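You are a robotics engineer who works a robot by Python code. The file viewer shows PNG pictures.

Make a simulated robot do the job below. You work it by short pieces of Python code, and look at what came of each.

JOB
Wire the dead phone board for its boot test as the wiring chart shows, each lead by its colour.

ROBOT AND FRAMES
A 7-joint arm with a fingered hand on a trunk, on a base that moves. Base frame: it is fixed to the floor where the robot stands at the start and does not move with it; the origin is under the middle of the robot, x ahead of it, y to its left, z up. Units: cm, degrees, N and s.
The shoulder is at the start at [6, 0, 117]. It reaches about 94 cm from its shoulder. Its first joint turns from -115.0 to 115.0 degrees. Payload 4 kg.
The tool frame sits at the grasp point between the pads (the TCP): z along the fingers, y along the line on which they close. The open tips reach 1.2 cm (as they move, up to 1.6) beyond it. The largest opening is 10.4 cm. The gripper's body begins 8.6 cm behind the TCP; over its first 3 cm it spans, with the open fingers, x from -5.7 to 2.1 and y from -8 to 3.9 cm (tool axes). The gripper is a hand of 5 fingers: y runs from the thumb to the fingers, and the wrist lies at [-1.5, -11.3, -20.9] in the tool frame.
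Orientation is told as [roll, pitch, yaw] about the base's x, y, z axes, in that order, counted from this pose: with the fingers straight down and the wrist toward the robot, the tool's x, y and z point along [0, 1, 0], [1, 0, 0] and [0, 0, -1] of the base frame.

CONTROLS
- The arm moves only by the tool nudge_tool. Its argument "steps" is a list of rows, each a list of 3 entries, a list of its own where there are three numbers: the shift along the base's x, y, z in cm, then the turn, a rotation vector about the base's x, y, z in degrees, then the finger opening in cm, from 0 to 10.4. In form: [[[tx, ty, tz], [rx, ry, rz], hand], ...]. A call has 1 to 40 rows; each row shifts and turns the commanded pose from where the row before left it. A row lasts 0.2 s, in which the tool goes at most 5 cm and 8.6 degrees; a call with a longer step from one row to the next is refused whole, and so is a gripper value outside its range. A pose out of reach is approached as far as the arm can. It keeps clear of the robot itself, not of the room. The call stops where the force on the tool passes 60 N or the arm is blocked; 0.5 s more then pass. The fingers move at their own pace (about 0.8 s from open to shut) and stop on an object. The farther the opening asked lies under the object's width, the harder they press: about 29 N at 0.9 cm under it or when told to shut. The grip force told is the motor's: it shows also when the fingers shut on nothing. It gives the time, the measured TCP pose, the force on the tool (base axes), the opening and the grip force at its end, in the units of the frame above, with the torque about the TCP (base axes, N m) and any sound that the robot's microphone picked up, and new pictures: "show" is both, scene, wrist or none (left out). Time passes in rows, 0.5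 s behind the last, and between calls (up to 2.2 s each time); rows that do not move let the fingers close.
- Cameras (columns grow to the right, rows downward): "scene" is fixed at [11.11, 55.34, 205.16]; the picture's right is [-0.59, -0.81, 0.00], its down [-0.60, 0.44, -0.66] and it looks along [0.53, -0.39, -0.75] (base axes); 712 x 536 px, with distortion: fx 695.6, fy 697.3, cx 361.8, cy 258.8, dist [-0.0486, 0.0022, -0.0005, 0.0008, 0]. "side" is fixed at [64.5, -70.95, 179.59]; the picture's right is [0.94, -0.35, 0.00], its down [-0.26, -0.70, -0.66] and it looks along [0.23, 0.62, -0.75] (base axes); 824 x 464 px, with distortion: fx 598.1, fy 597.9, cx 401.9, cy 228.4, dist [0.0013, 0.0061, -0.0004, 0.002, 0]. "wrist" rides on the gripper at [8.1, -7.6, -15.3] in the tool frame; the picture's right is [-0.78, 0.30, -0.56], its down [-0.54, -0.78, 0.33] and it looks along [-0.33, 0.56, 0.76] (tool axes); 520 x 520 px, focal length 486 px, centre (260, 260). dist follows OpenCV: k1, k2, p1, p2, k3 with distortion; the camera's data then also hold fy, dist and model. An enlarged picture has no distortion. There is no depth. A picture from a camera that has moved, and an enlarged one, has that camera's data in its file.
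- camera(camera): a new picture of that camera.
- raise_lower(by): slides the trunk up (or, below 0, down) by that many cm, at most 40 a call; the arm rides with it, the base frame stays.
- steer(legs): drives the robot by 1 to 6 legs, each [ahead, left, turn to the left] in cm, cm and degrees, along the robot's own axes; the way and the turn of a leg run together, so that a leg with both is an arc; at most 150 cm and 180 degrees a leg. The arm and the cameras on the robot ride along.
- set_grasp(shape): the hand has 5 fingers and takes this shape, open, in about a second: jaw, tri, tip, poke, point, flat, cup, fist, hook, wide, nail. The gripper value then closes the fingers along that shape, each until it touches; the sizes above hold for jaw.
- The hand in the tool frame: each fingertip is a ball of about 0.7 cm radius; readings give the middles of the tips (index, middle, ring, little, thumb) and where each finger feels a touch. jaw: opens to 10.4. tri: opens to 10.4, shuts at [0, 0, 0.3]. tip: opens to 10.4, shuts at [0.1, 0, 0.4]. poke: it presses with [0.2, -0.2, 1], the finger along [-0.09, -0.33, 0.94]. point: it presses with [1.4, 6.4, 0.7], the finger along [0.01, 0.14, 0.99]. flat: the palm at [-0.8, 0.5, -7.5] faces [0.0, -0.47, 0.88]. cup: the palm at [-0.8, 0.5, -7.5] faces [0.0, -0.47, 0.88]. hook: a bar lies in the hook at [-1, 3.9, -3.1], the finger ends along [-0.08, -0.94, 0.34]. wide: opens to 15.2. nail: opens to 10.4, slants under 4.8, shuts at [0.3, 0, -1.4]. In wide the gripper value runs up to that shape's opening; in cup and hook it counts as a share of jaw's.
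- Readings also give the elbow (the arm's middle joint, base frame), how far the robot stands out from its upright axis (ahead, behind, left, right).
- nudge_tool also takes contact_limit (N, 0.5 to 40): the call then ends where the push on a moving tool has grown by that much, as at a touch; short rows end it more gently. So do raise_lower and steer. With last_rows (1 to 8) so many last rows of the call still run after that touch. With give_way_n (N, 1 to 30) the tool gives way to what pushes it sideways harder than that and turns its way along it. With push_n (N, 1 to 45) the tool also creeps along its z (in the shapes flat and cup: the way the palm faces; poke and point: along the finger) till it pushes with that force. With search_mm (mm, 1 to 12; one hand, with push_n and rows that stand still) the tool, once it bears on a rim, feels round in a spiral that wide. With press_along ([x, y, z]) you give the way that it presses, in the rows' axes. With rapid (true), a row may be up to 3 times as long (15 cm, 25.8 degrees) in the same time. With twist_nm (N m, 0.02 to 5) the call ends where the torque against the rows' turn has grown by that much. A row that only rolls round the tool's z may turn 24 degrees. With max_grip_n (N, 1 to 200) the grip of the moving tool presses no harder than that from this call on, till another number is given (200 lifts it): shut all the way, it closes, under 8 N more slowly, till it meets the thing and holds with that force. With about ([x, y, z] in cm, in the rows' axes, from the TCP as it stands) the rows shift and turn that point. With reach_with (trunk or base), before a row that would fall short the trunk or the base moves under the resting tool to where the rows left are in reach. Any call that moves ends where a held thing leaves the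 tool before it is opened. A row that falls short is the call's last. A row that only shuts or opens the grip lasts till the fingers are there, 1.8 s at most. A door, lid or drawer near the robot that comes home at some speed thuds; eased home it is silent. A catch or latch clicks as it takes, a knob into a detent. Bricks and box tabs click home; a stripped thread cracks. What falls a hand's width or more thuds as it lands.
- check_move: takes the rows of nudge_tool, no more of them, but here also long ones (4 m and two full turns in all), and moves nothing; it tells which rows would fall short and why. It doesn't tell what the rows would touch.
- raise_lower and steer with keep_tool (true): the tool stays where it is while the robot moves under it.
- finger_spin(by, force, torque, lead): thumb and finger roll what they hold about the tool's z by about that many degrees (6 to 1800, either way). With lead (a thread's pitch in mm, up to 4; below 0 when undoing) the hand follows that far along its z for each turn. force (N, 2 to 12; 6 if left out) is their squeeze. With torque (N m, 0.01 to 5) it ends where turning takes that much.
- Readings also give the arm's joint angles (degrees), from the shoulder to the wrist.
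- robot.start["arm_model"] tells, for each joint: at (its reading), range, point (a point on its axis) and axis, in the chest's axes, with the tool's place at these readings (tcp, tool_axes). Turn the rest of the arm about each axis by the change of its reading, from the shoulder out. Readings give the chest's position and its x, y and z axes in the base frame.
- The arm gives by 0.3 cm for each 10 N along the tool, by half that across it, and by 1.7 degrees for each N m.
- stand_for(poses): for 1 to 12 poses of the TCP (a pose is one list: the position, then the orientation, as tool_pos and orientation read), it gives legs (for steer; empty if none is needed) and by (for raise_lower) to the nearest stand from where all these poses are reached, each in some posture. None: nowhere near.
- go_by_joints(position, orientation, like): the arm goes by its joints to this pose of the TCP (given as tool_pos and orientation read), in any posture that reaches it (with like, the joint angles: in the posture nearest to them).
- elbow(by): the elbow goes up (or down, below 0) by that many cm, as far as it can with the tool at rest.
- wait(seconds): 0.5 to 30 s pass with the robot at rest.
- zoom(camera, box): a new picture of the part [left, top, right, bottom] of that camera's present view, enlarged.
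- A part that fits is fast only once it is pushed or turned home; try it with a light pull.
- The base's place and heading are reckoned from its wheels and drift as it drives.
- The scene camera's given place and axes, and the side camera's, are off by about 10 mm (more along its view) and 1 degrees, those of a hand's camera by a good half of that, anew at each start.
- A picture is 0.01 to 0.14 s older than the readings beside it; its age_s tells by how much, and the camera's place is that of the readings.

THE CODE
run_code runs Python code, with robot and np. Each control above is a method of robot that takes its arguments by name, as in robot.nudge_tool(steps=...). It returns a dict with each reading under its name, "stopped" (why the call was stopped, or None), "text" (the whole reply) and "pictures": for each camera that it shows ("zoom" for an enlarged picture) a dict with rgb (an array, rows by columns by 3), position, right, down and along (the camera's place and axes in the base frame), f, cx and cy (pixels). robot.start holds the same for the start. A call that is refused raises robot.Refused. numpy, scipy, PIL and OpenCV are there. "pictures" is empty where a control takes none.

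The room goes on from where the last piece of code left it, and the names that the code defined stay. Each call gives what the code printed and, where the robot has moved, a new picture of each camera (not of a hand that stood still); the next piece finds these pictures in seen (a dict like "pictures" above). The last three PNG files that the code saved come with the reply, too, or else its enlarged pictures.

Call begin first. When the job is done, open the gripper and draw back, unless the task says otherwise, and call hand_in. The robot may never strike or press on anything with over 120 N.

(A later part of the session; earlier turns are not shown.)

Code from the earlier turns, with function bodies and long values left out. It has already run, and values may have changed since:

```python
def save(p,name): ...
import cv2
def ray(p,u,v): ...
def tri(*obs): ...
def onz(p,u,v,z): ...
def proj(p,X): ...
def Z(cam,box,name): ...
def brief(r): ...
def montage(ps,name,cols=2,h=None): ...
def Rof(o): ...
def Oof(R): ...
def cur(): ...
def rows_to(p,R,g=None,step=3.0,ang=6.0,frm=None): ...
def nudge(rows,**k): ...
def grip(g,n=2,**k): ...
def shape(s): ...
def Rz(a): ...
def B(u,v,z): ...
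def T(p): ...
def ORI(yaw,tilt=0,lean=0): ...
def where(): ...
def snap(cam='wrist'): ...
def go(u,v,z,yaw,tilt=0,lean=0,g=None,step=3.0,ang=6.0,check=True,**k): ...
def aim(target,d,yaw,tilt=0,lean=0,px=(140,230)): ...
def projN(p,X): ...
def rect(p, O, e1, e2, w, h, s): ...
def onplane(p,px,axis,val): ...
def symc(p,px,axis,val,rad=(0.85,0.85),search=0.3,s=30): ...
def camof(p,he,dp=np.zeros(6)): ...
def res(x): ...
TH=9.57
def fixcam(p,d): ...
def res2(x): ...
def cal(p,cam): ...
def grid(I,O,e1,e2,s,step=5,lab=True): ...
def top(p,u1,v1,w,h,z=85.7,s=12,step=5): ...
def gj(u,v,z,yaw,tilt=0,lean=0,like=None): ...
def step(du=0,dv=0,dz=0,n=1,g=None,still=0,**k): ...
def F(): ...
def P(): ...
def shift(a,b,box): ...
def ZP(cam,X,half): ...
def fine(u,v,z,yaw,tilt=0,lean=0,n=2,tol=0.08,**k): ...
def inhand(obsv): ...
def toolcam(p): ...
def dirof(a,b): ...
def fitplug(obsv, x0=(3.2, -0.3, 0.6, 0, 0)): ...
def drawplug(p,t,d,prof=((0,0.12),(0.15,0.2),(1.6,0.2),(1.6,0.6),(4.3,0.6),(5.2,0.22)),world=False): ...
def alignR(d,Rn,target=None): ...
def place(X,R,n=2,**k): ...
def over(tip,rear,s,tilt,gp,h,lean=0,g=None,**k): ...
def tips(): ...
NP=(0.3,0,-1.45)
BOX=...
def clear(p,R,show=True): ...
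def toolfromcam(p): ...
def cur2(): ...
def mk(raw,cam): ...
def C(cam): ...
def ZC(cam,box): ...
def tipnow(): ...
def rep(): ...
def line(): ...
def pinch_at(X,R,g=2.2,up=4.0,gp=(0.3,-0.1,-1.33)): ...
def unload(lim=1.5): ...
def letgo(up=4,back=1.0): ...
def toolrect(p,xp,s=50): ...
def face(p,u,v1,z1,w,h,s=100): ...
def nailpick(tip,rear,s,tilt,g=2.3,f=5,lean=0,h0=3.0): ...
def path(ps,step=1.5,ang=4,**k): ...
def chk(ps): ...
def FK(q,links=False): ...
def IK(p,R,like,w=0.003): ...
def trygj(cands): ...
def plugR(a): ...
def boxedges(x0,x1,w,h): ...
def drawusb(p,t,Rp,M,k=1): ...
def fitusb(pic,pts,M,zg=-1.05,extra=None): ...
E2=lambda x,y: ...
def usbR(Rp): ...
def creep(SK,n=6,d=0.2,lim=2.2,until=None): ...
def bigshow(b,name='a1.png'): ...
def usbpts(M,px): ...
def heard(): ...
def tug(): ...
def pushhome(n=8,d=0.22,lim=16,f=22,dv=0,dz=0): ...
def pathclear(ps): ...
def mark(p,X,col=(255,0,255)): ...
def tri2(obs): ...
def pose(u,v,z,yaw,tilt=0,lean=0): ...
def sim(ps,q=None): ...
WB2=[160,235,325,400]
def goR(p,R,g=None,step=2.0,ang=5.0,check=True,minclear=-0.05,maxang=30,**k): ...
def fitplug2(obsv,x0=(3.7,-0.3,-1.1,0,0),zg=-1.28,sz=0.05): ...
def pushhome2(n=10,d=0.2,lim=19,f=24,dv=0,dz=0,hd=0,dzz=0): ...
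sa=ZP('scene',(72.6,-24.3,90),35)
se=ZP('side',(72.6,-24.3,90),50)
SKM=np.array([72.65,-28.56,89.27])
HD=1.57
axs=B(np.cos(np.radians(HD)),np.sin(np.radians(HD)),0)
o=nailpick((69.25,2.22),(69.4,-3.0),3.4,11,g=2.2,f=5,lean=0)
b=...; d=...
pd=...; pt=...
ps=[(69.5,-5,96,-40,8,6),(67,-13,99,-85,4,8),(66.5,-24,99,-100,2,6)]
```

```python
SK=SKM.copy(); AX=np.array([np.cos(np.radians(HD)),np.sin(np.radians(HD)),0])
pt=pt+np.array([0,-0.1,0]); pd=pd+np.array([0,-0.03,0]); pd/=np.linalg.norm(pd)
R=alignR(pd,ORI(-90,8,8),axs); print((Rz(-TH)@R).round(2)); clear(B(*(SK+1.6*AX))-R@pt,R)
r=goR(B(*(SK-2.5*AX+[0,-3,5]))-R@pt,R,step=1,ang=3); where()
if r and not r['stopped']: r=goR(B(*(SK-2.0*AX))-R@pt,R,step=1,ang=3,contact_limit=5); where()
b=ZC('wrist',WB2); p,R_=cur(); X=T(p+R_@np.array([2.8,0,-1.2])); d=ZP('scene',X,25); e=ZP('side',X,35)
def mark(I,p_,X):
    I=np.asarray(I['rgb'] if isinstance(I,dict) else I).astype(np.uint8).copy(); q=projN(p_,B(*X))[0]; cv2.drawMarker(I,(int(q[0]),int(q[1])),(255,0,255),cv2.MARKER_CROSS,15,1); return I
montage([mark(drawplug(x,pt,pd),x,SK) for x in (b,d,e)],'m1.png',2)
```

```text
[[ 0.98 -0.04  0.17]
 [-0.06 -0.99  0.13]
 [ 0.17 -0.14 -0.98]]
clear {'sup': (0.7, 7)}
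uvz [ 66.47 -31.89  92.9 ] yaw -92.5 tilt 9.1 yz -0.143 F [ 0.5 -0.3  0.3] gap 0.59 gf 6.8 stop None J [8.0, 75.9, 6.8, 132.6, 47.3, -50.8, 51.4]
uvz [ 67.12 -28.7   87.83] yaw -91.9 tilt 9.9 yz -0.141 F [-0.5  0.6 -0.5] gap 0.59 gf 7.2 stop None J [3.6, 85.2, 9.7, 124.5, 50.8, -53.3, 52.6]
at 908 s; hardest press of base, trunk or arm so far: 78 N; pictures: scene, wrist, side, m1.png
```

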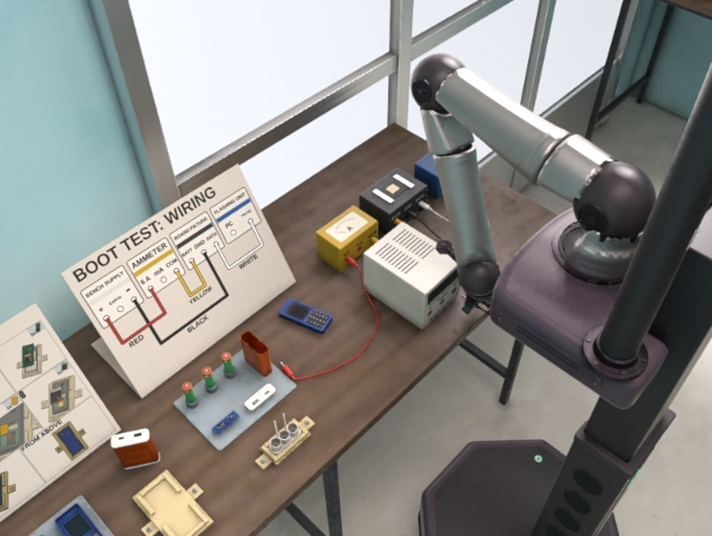

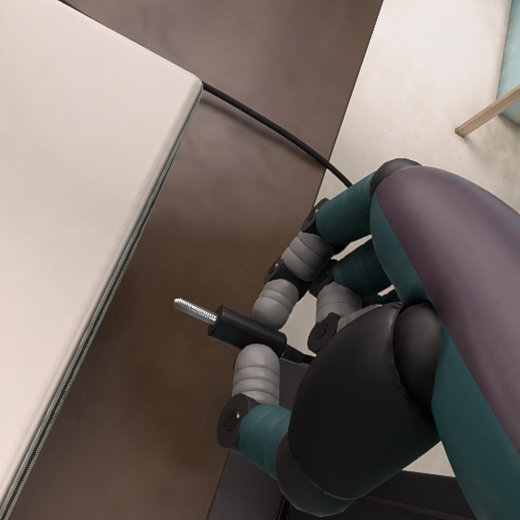

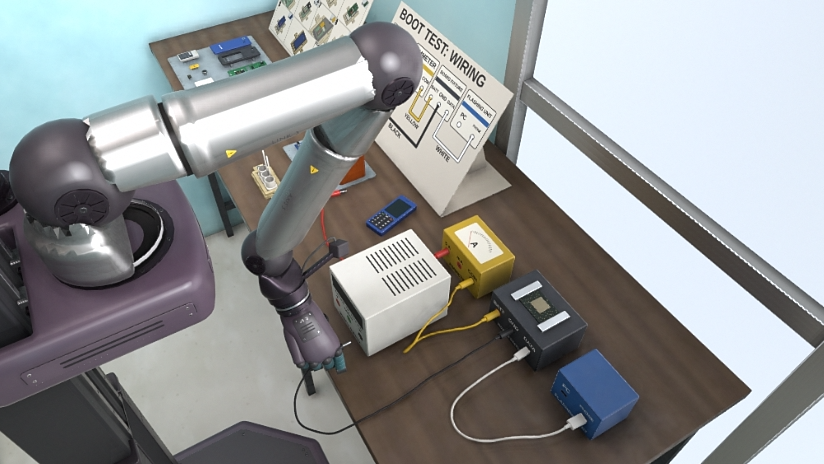

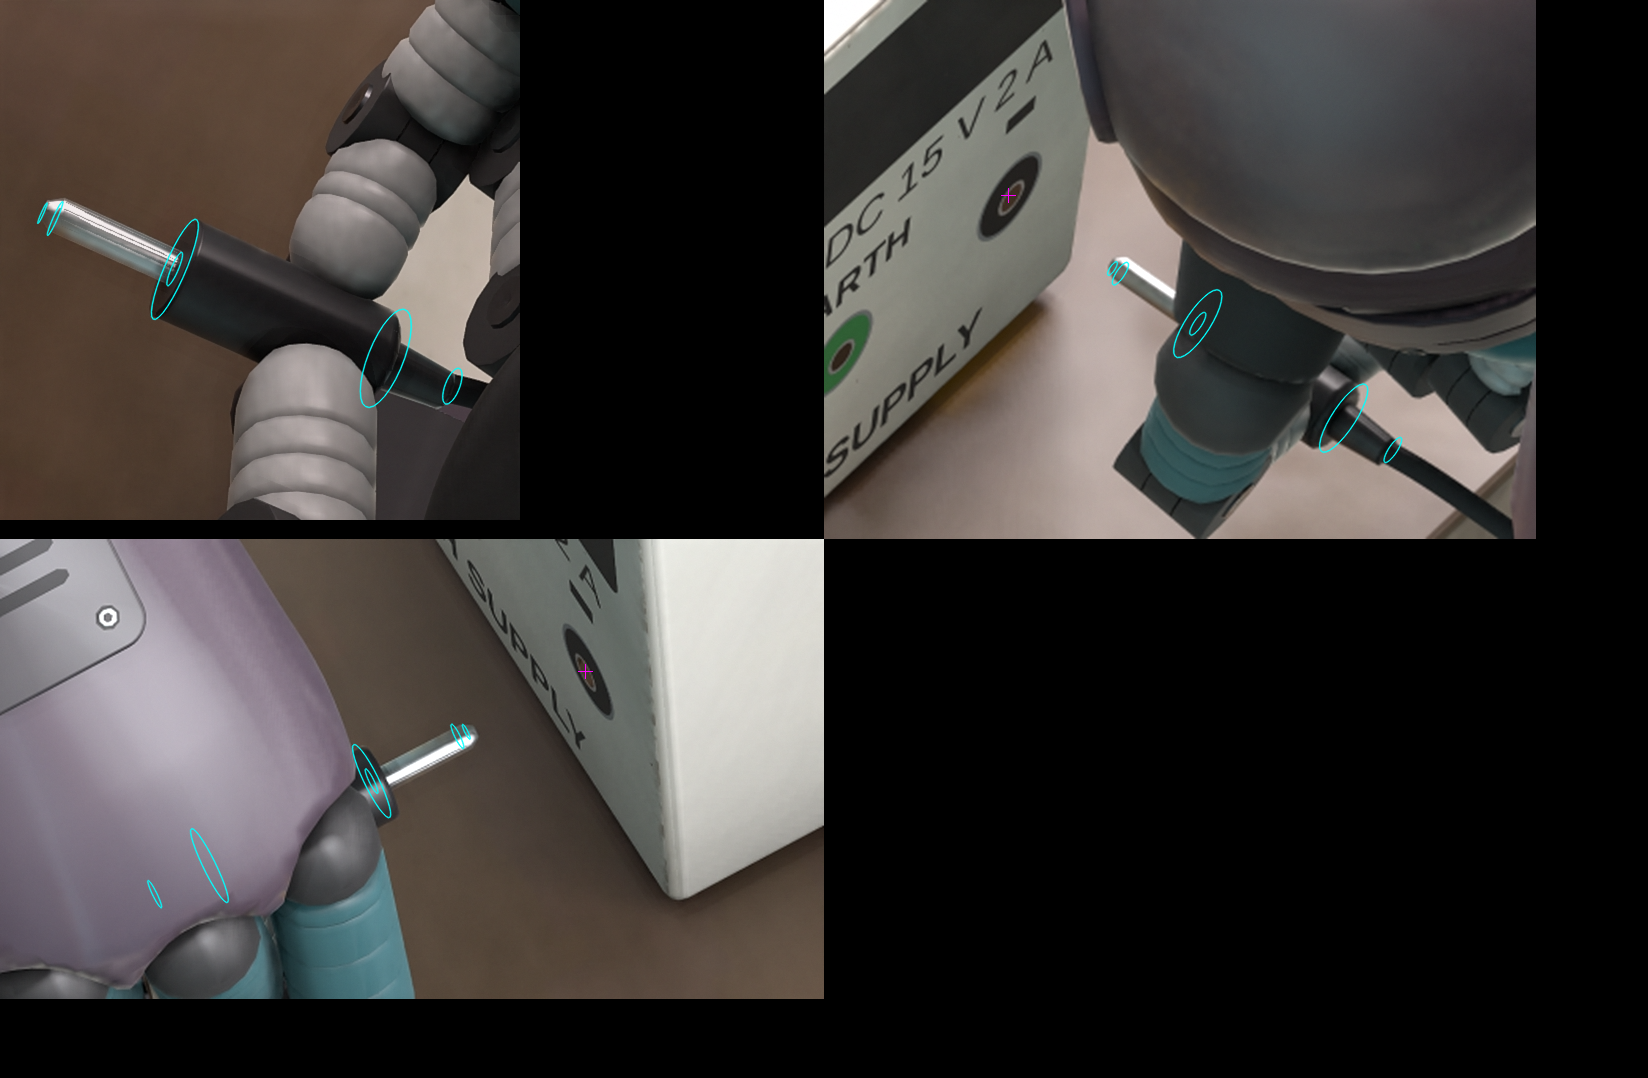

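```python
tp,res=tri2([(d,(287,266)),(e,(476,193))]); print(tp,res,tipnow())
p,R_=cur2(); pt_tri=R_.T@(B(*tp)-p); print(pt_tri,pt)
pt=0.3*pt+0.7*pt_tri
place(SK-0.55*AX,R,contact_limit=4); where()
d=ZP('scene',SK-1.2*AX,20); e=ZP('side',SK-1.2*AX,25)
montage([mark(drawplug(x,pt,pd),x,SK) for x in (d,e)],'m1.png',2)
```

```text
[ 70.74 -28.63  89.17] 2.0 (array([ 70.64, -28.57,  89.23]), array([1.   , 0.031, 0.004]))
[ 3.76548857 -0.3809429  -0.61338897] [ 3.67063304 -0.44839799 -0.67998067]
tip [ 71.99 -28.6   89.24] [1.    0.022 0.003] F [ 0.3 -0.2  0.3] gf 6.4
uvz [ 68.44 -28.67  87.96] yaw -92.5 tilt 9.8 yz -0.141 F [ 0.3 -0.2  0.3] gap 0.58 gf 6.4 stop None J [3.5, 83.8, 9.7, 123.1, 53.0, -51.4, 50.2]
at 909 s; hardest press of base, trunk or arm so far: 78 N; pictures: scene, wrist, side, m1.png
```

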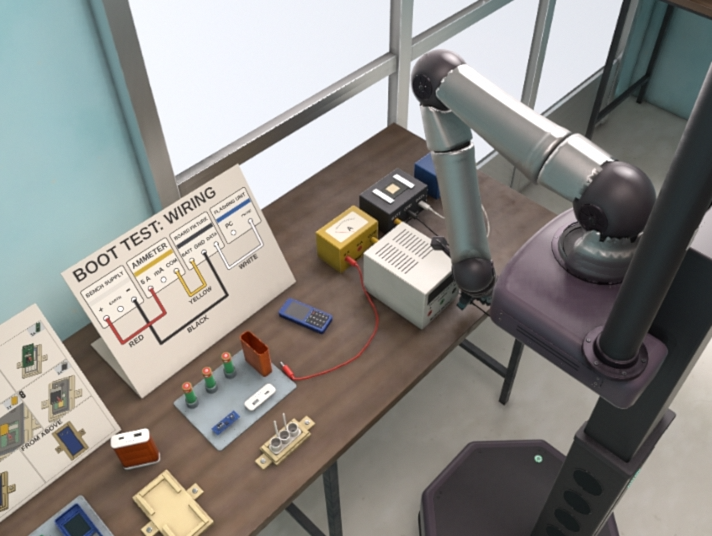

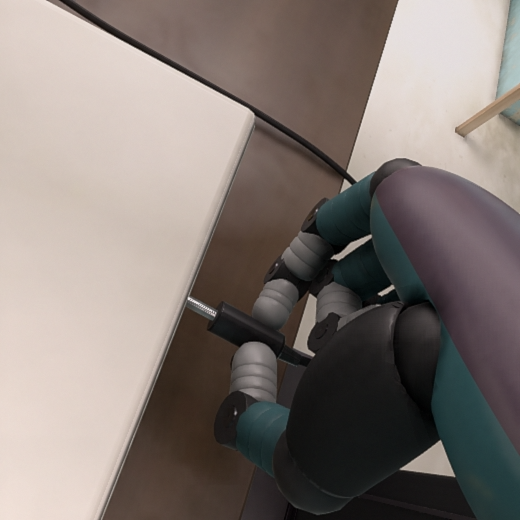

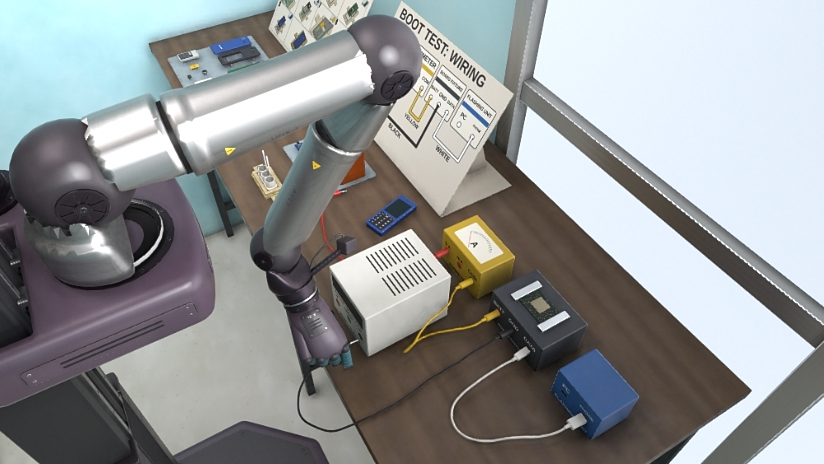

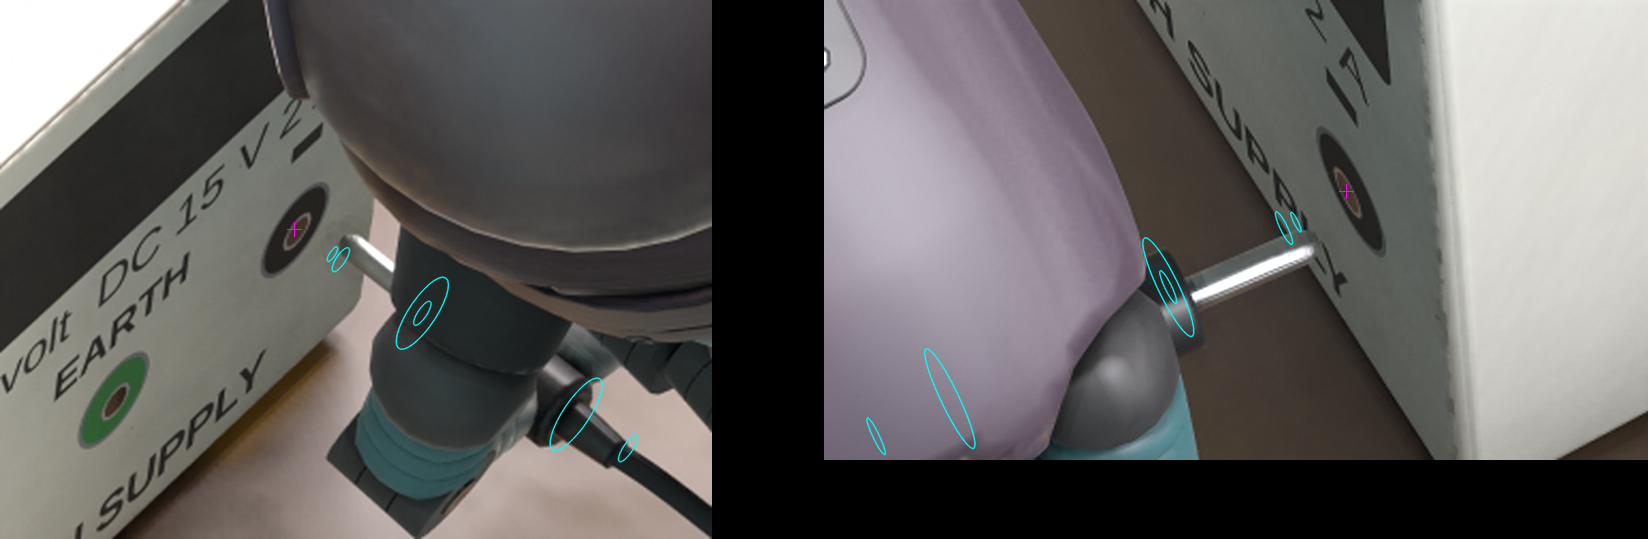

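```python
tp,res=tri2([(d,(344,240)),(e,(492,243))]); print(tp,res,tipnow())
pt2,pd2=fitplug2([(d,False,[(0,(344,240)),(5.2,(620,457))]),(e,False,[(0,(492,243)),(1.6,(366,294))])],sz=0.08)
p,R_=cur2(); pt=R_.T@(B(*tp)-p); pd=pd2; print(pt,pd)
R=alignR(pd,ORI(-90,8,8),axs); print((Rz(-TH)@R).round(2))
place(SK-0.5*AX,R,contact_limit=4); where()
b=ZC('wrist',WB2); d=ZP('scene',SK-1.2*AX,20); e=ZP('side',SK-1.2*AX,25)
montage([mark(drawplug(x,pt,pd),x,SK) for x in (d,e,b)],'m1.png',2)
```

```text
[ 72.06 -28.95  89.2 ] 1.0 (array([ 71.99, -28.6 ,  89.24]), array([1.   , 0.022, 0.003]))
tip [ 3.83 -0.08 -0.72] ang [1.2 8.7] grip [ 0.3  -0.15 -1.26] off [0.01 0.07 0.06 0.01] res 1.4
[ 3.82091732 -0.05612501 -0.63222975] [0.98833324 0.02128593 0.15081218]
[[ 0.99  0.05  0.15]
 [ 0.03 -0.99  0.14]
 [ 0.15 -0.14 -0.98]]
tip [ 72.21 -28.54  89.3 ] [ 1.     0.028 -0.001] F [0.3 0.2 1.3] gf 6.6
uvz [ 68.49 -28.64  88.02] yaw -87.2 tilt 8.7 yz -0.132 F [0.3 0.2 1.3] gap 0.58 gf 6.6 stop None J [2.4, 83.6, 8.5, 123.7, 50.4, -51.2, 47.8]
at 910 s; hardest press of base, trunk or arm so far: 78 N; pictures: scene, wrist, side, m1.png
```

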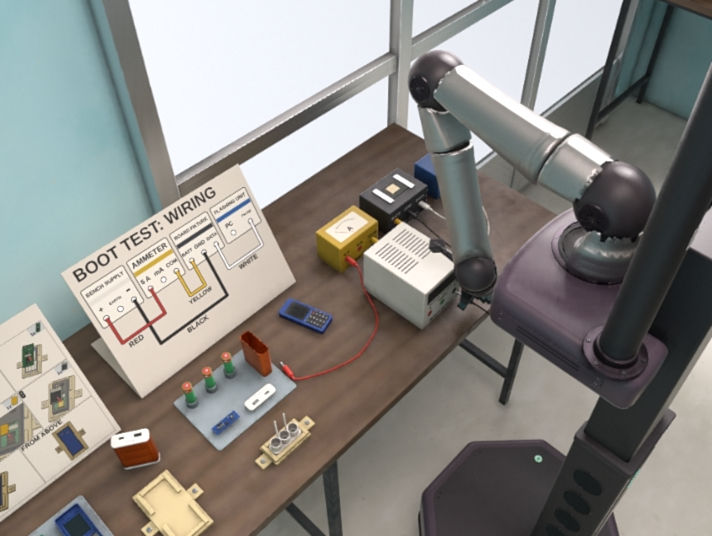

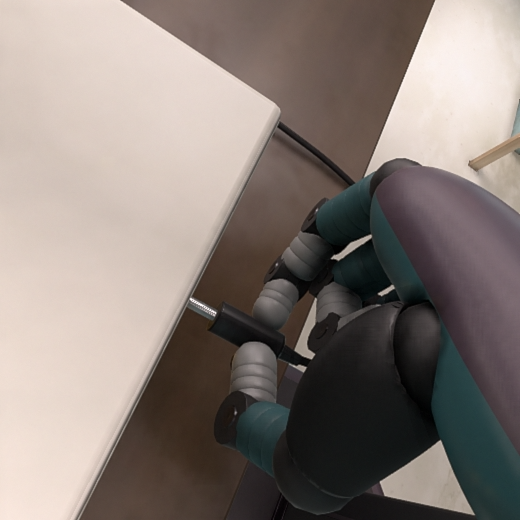

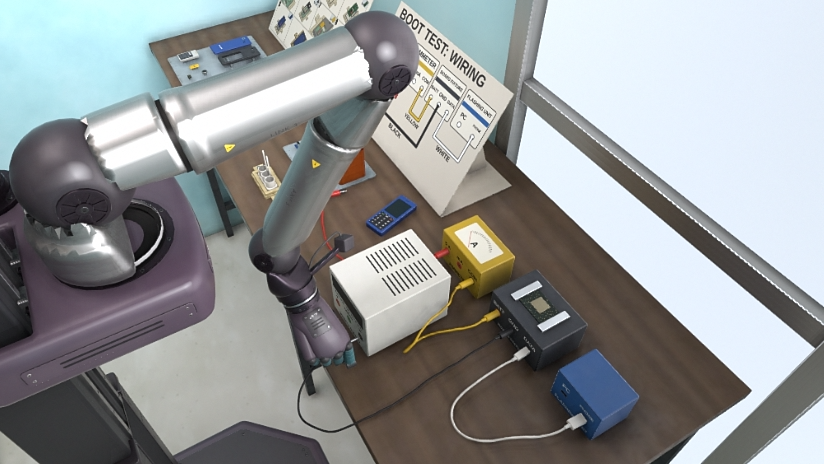

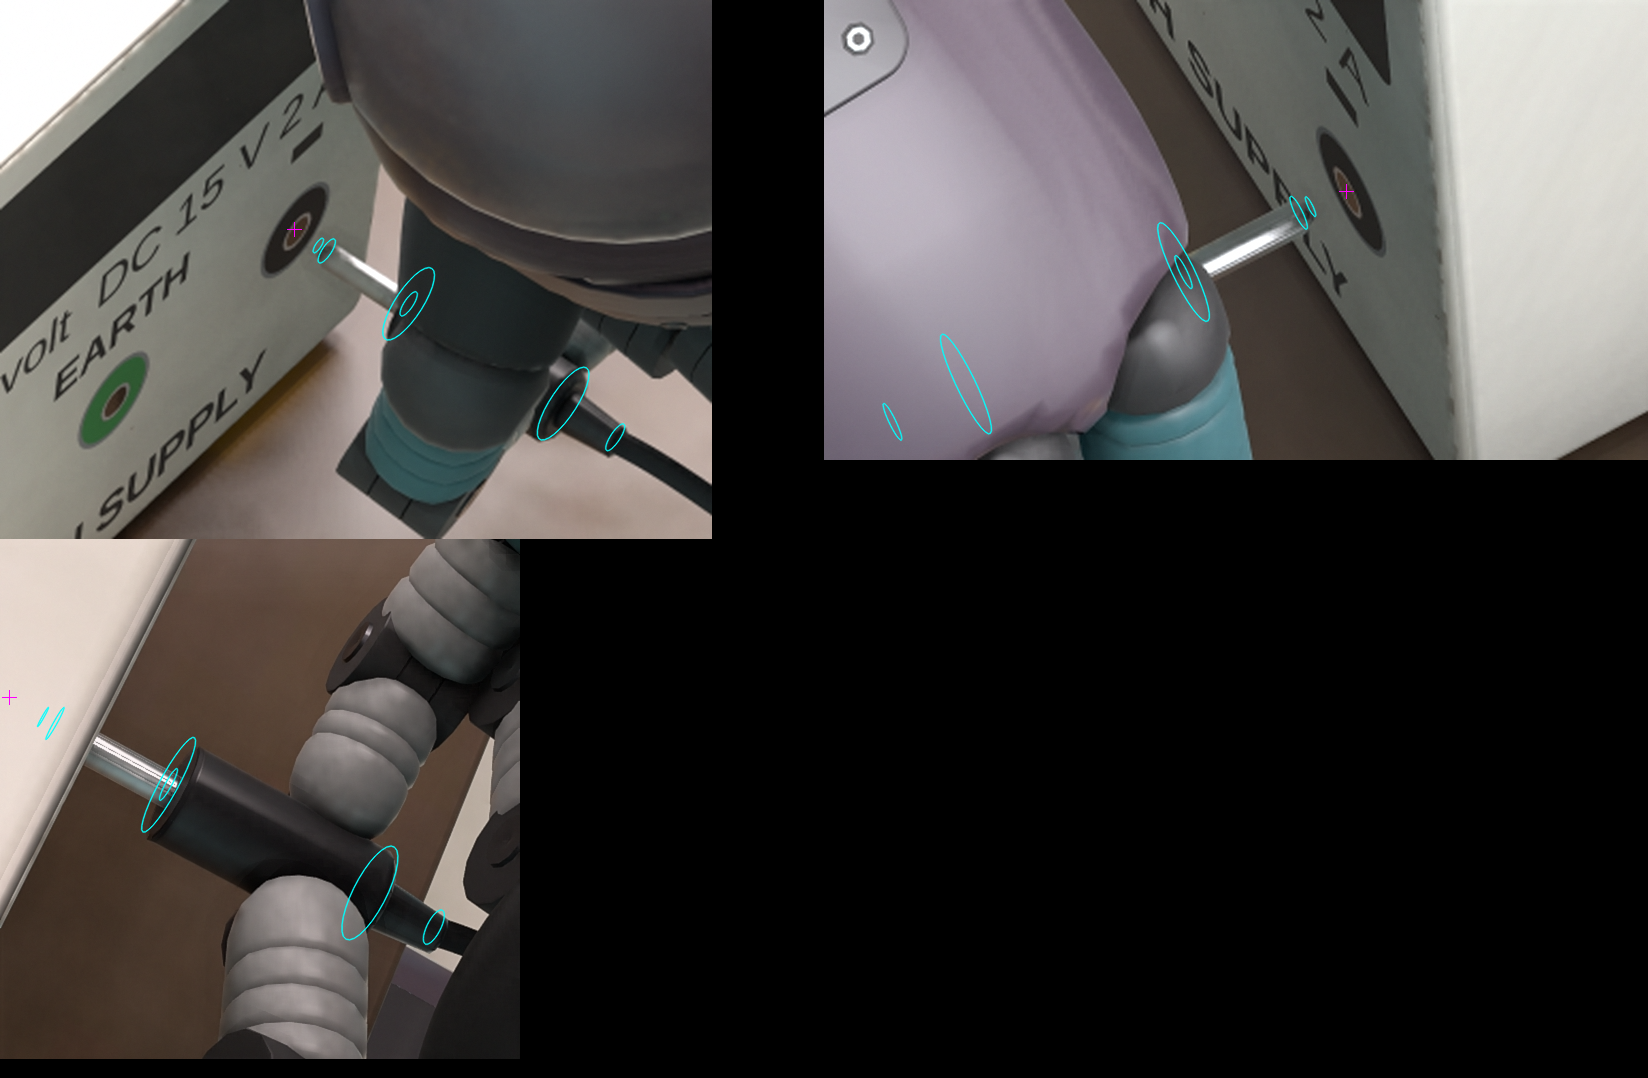

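```python
creep(SK+[0,0.02,0.02],n=8,d=0.16,lim=2.5,until=73.45); tips(); line()
d=ZP('scene',SK-1.2*AX,20); e=ZP('side',SK-1.2*AX,25)
montage([mark(drawplug(x,pt,pd),x,SK) for x in (d,e)],'m1.png',2)
```

```text
tip [ 72.34 -28.61  89.24] F [ 0.9  0.2 -0.7] gf 6.4 gap 0.58 []
tip [ 72.6  -28.59  89.16] F [-0.4 -0.4  0.9] gf 6.2 gap 0.59 []
tip [ 72.71 -28.66  89.19] F [ 0.  -0.3  0. ] gf 6.7 gap 0.59 []
tip [ 72.91 -28.64  89.17] F [-0.4  1.1  0.7] gf 6.4 gap 0.59 []
tip [ 72.86 -28.62  89.32] F [ 0.2  0.1 -1.6] gf 6.5 gap 0.59 []
tip [ 73.15 -28.72  89.22] F [-2.6 -0.5  0. ] gf 6.8 gap 0.59 []
  gap 0.59 gf 6.8 tips [0.43, 0.9, -1.36] [-0.77, -0.2, -5.88] [0.34, -1.3, -1.47] touch [[0.47, 0.34, -1.35], None, None, None, [0.27, -0.69, -1.37]]
F tool [-2.6  0.3 -0.4] line through (tool) [ 0.2  0.2 -1. ]
at 914 s; hardest press of base, trunk or arm so far: 78 N; pictures: scene, wrist, side, m1.png
```

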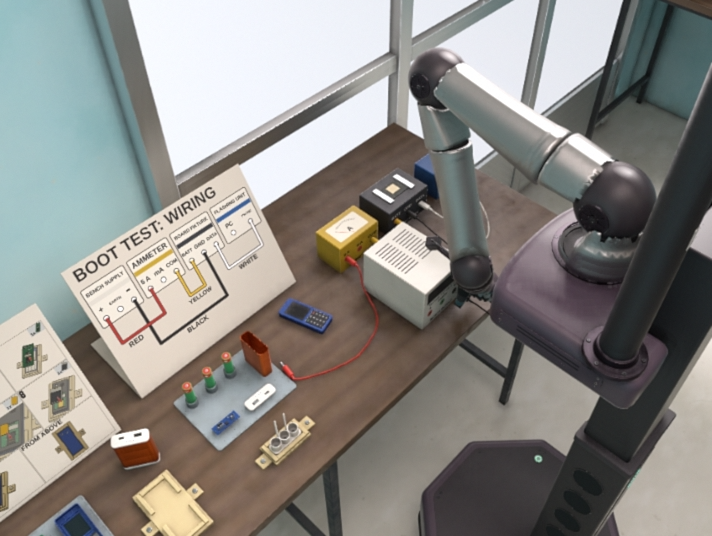

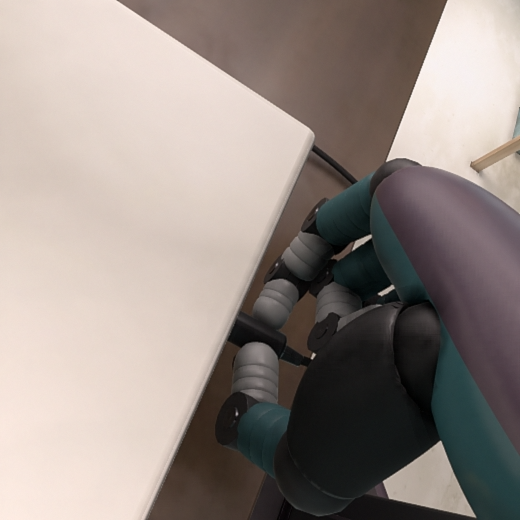

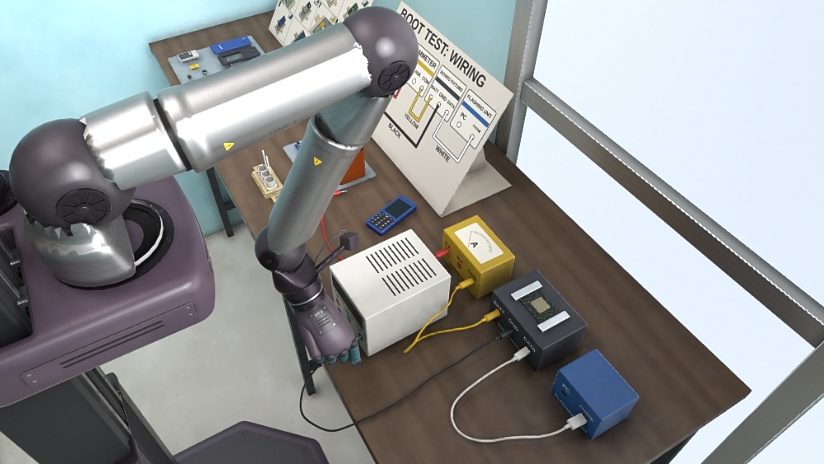

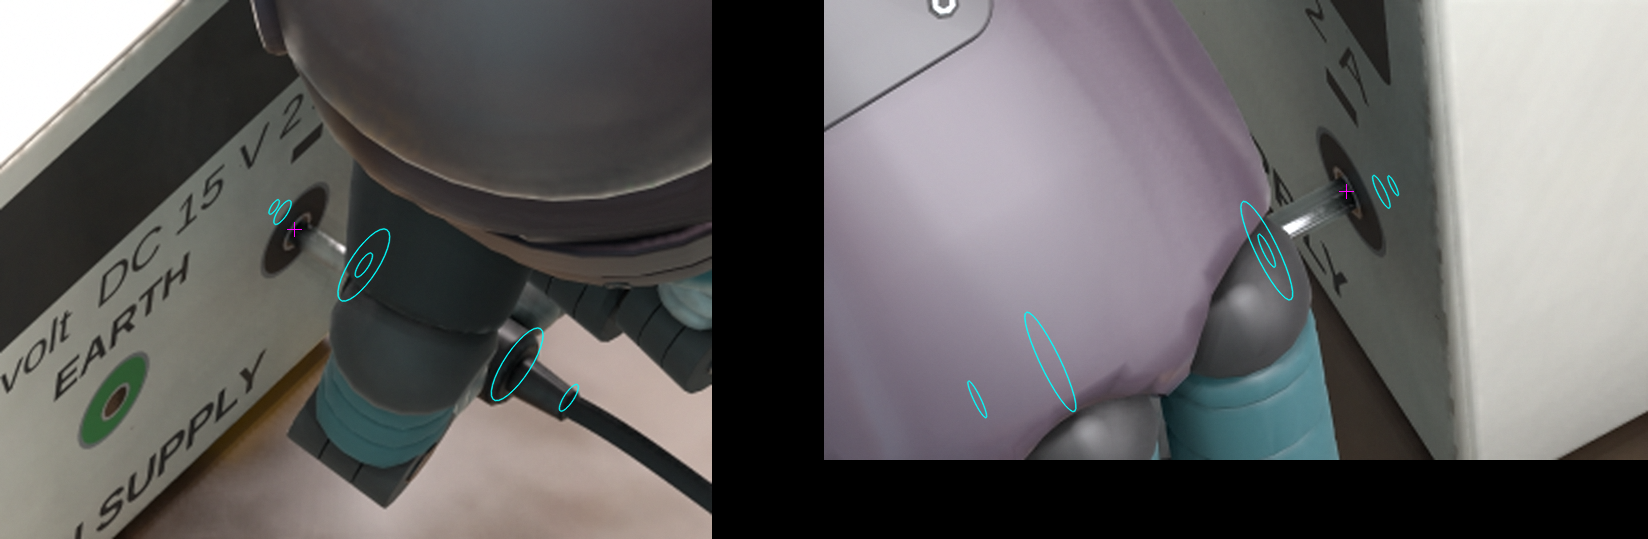

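```python
print(pushhome2(n=9,d=0.2,lim=17,f=24,dv=0.1,hd=HD+2))
d=ZP('scene',SK-1.2*AX,20); e=ZP('side',SK-1.2*AX,25)
montage([mark(drawplug(x,B(*(SK+1.6*AX)),axs,world=True),x,SK) for x in (d,e)],'m1.png',2)
```

```text
tip [ 73.32 -28.57  89.35] F [-4.5 -1.5  0.3] gf 23.9 gap 0.47 []
tip [ 73.55 -28.49  89.29] F [-3.2 -0.3 -0.3] gf 23.8 gap 0.47 []
tip [ 73.74 -28.49  89.24] F [-3.7 -1.6 -0.3] gf 23.9 gap 0.47 []
tip [ 73.8  -28.48  89.32] F [-6.  -1.4 -0.6] gf 23.9 gap 0.47 []
tip [ 73.84 -28.49  89.36] F [-8.5 -1.5  1. ] gf 24.3 gap 0.47 []
tip [ 73.98 -28.45  89.27] F [-8.2 -2.9 -0.1] gf 24.0 gap 0.47 []
tip [ 74.03 -28.49  89.32] F [-10.6  -3.1   0.5] gf 24.2 gap 0.47 []
>> nudge_tool heard: snap
tip [ 74.53 -28.48  89.26] F [-8.7 -4.1  1.8] gf 24.9 gap 0.47 ['heard: snap']
  gap 0.47 gf 24.9 tips [0.39, 0.85, -1.36] [-0.83, -0.26, -5.84] [0.24, -1.08, -1.59] touch [[0.36, 0.58, -1.1], None, None, None, [0.11, -0.56, -1.32]]
F tool [-8.4  3.4 -3.6] line through (tool) [ 0.6  0.3 -1.2]
[('nudge_tool', 919.7, 'heard: snap')]
at 920 s; hardest press of base, trunk or arm so far: 78 N; pictures: scene, wrist, side, m1.png
```

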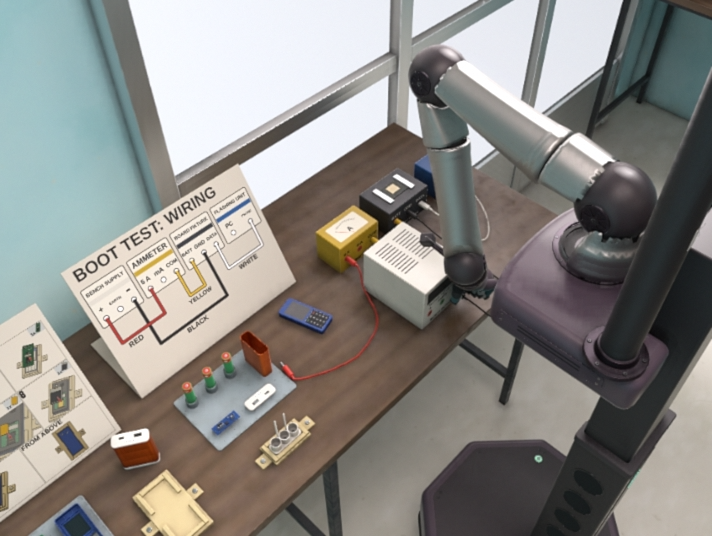

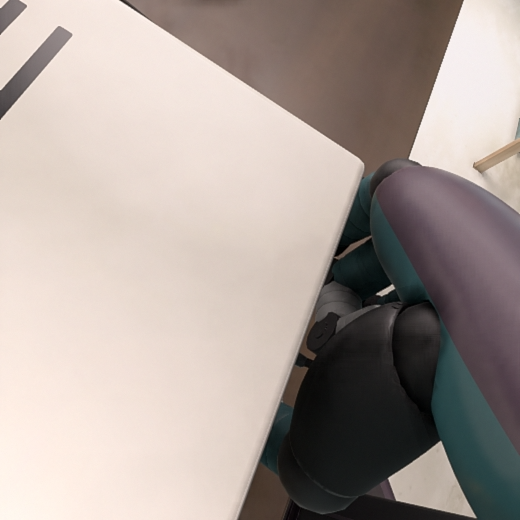

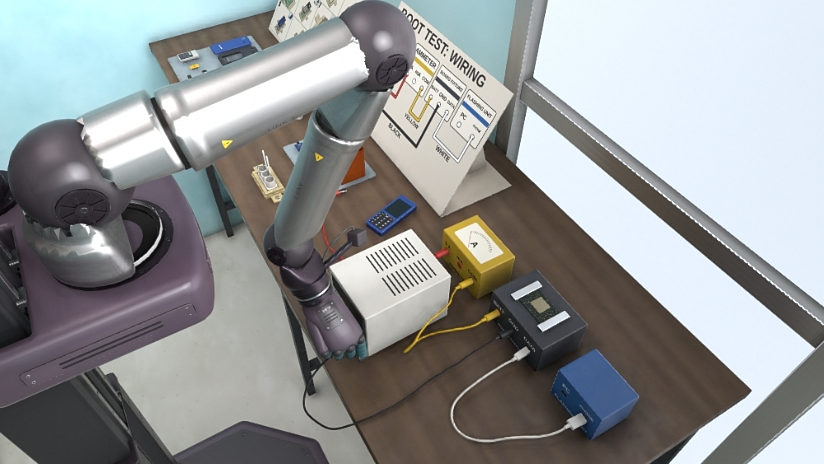

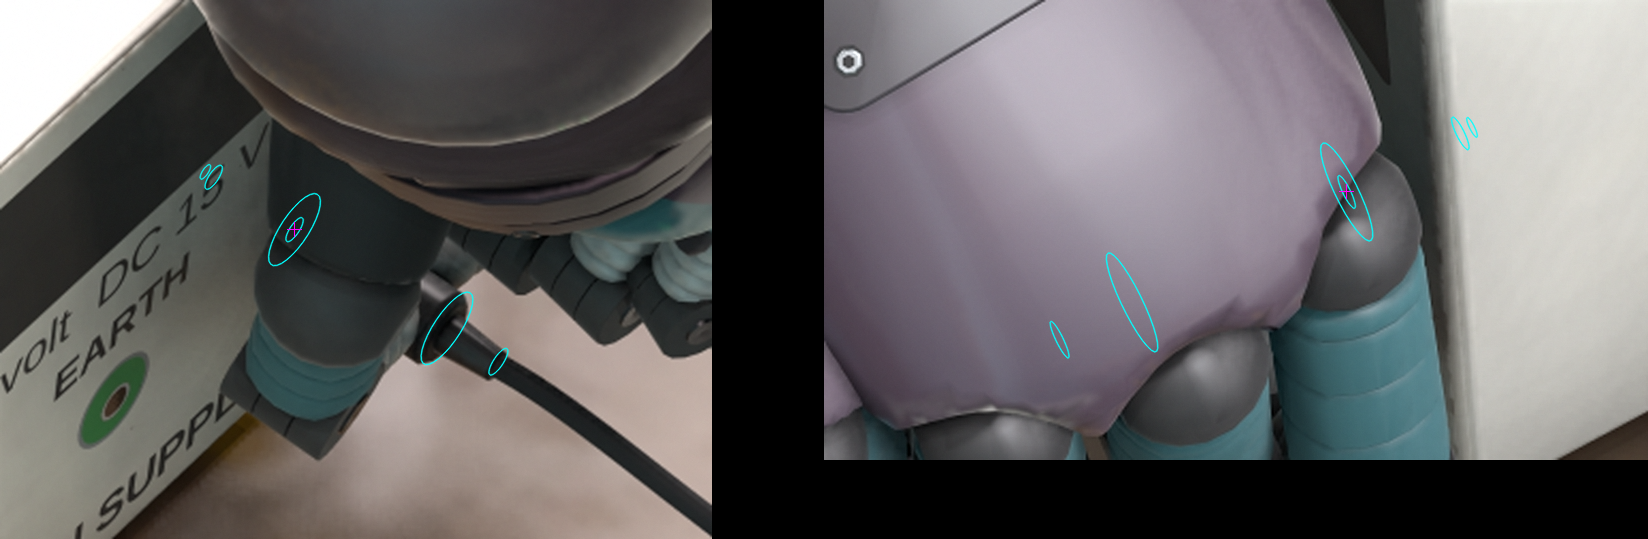

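```python
step(dv=-0.15); tug(); unload()
grip(2.1,max_grip_n=5); tips(); p,R=cur()
r=goR(p-R[:,2]*4+B(-0.6,0,0),R,step=1.0,contact_limit=6); where()
ps=[(68.5,-24,96,-90,6,8),(68.5,-11,97,-85,4,8),(77,0,97,-45,3,3)]
sim(ps)
if pathclear(ps)>0.5 and chk(ps): path(ps,step=2.0,ang=5)
d=ZP('scene',SK-1.2*AX,30); e=ZP('side',SK-1.2*AX,40)
montage([drawplug(x,B(*(SK+1.6*AX)),axs,world=True) for x in (d,e)],'m1.png',2)
a=C('wrist'); s2=ZP('scene',(81,4,85.5),60)
montage([top(x,92,16,24,20,z=85.3,s=30,step=2) for x in (a,s2)],'m2.png',2)
```

```text
pull [ 2.7 -0.6  1.8] [ 70.71 -28.6   88.04]
unloaded [-0.1 -0.2 -0.8]
  gap 2.14 gf 0.0 tips [0.17, 1.77, -1.3] [-0.94, -0.4, -4.72] [0.17, -1.83, -1.48] touch None
uvz [ 69.53 -29.04  92.18] yaw -87.2 tilt 8.6 yz -0.134 F [ 0.8  0.5 -0.1] gap 2.14 gf 0.0 stop None J [2.8, 75.1, 8.4, 128.4, 53.2, -48.5, 44.4]
(68.5, -24, 96, -90, 6, 8) [ -3.  67.  16. 131.  72. -47.  37.] 0.0 [ 76.7  -22.05 150.26]
(68.5, -11, 97, -85, 4, 8) [-15.  68.  30. 122.  95. -55.  25.] 0.0 [ 75.64 -15.23 150.05]
(77, 0, 97, -45, 3, 3) [-26.  69.  29. 106.  86. -60.  -9.] 0.0 [ 73.82  -9.71 149.39]
(68.5, -24, 96, -90, 6, 8) 1.9
(68.5, -11, 97, -85, 4, 8) 2.6
(77, 0, 97, -45, 3, 3) 3.2
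[(68.5, -24, 96, -90, 6, 8), (68.5, -11, 97, -85, 4, 8), (77, 0, 97, -45, 3, 3)] 15 every row is in reach
uvz [77.07 -0.23 97.04] yaw -44.8 tilt 3.0 yz -0.051 F [0.4 0.2 0. ] gap 2.11 gf 0.0 stop None J [-26.2, 68.2, 27.7, 107.1, 86.3, -58.6, -8.9]
  gap 2.11 gf 0.0 tips [0.17, 1.77, -1.3] [-0.94, -0.4, -4.72] [0.17, -1.83, -1.48] touch None
at 933 s; hardest press of base, trunk or arm so far: 78 N; pictures: scene, wrist, side, m1.png, m2.png
```

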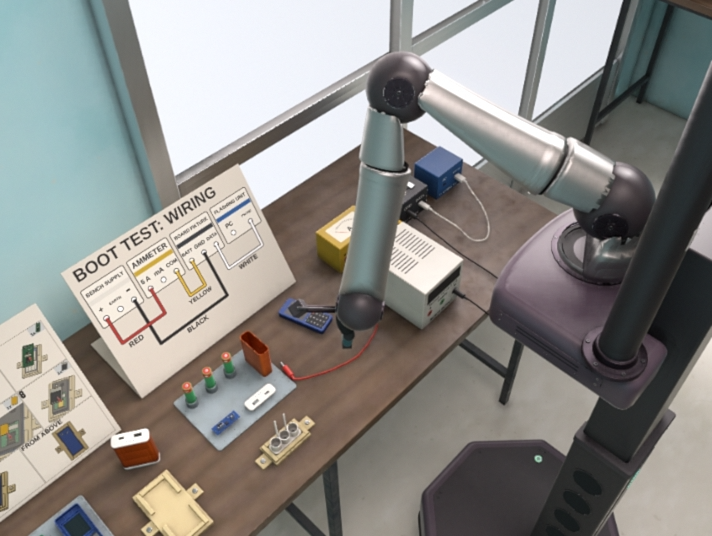

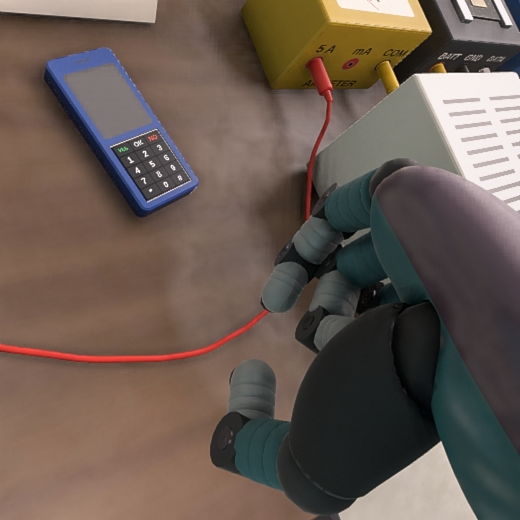

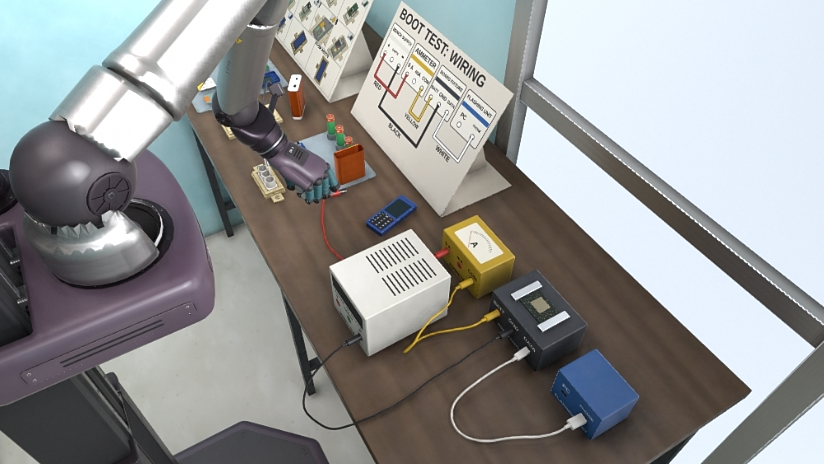

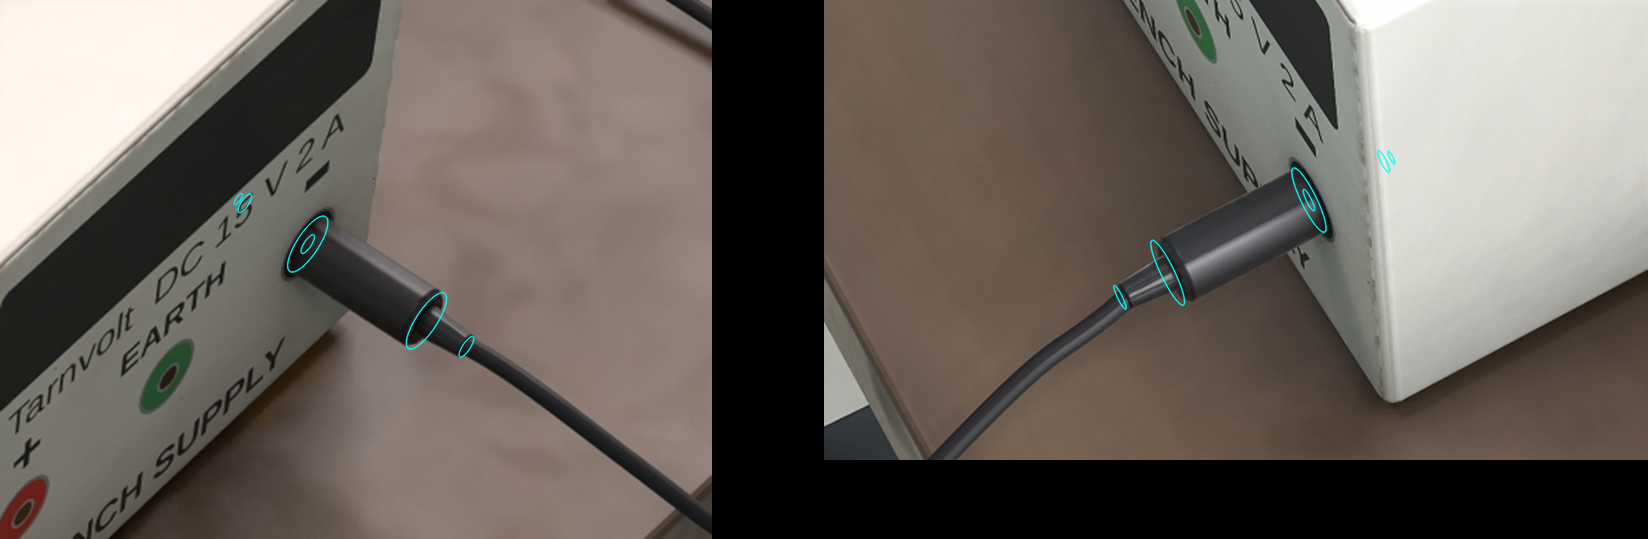

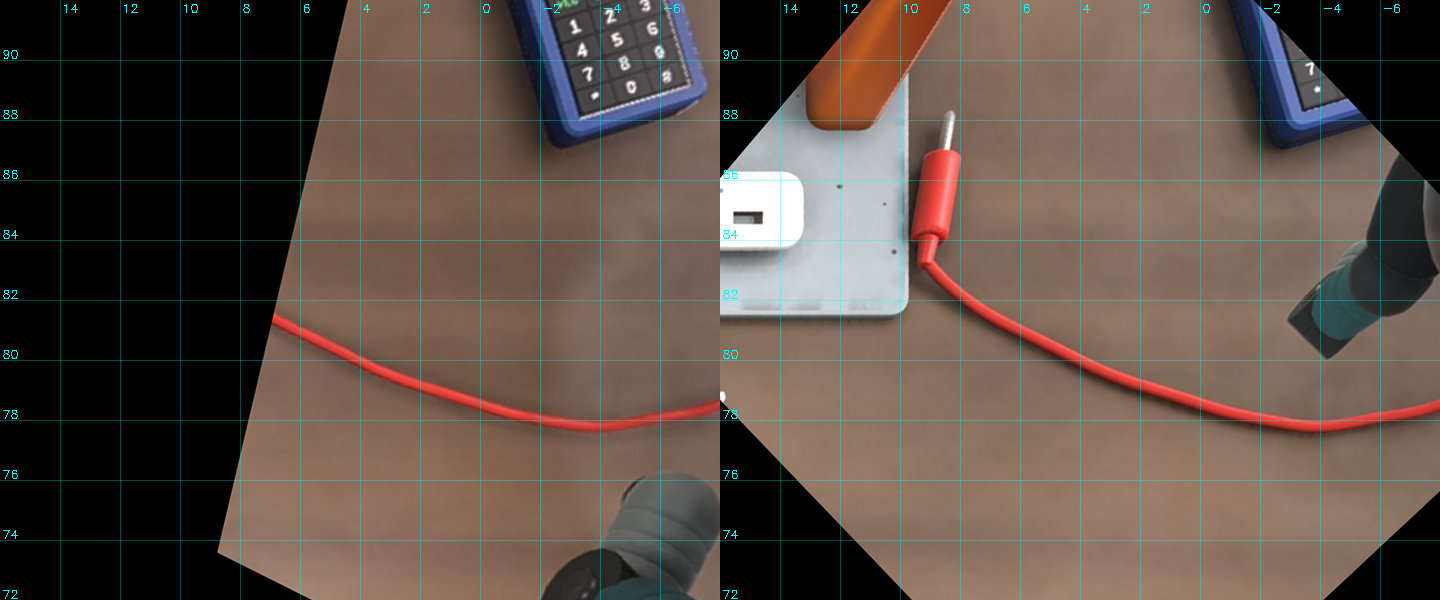

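```python
hd=np.radians(65); q=np.array([80.42,5.0]); t=q+np.array([np.cos(hd),np.sin(hd)])
R=ORI(-25,3,0); clear(B(q[0],q[1],85.7)-R@np.array(NP),R)
r=over(t,q,1.0,3,NP,3.5,g=1.8); where()
r=over(t,q,1.0,3,NP,1.15,g=1.8,contact_limit=3); where()
if r and not r['stopped']:
    step(dz=-0.3,still=1)
    r=nudge([[[0,0,0],[0,0,0],1.8]]*5,push_n=2,press_along=[0,0,-1]); where(); tips()
    r=nudge([[[0,0,0],[0,0,0],0]]*3,push_n=2,press_along=[0,0,-1],max_grip_n=3); tips()
    r=step(dz=0.4,n=1,still=1); tips(); where()
    save(ZC('wrist',WB2),'a.png')
```

```text
clear {'table': (-0.1, 9), 'phone': (2.5, 11)}
uvz [80.29  4.9  87.37] yaw -25.1 tilt 3.1 yz 0.002 F [-0.  -0.8  1.1] gap 1.93 gf 0.1 stop None J [-33.6, 83.3, 20.9, 91.7, 70.3, -53.6, -14.4]
uvz [80.44  4.94 84.96] yaw -24.7 tilt 3.0 yz 0.000 F [ 0.1  0.2 -0.1] gap 1.93 gf 0.1 stop None J [-34.1, 86.9, 20.0, 88.4, 68.8, -52.9, -14.0]
uvz [80.3   4.66 84.25] yaw -24.7 tilt 3.0 yz 0.000 F [ 0.   0.3 -0.7] gap 1.93 gf 0.1 stop None J [-34.2, 87.9, 19.7, 87.7, 68.4, -52.7, -13.7]
  gap 1.93 gf 0.1 tips [0.35, 1.71, -1.45] [-0.94, -0.4, -4.72] [0.2, -1.69, -1.46] touch None
  gap 0.0 gf 2.5 tips [0.34, 0.4, -1.35] [-0.75, -0.33, -5.1] [0.3, -0.91, -1.47] touch None
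  gap 0.0 gf 2.6 tips [0.4, 0.29, -1.37] [-0.8, -0.26, -5.31] [0.35, -0.92, -1.41] touch None
uvz [80.36  4.89 84.51] yaw -24.7 tilt 3.0 yz 0.000 F [0.1 0.1 0.4] gap 0.0 gf 2.6 stop None J [-34.1, 87.4, 19.8, 88.0, 68.5, -52.7, -13.8]
at 942 s; hardest press of base, trunk or arm so far: 78 N; pictures: scene, wrist, side, a.png
```

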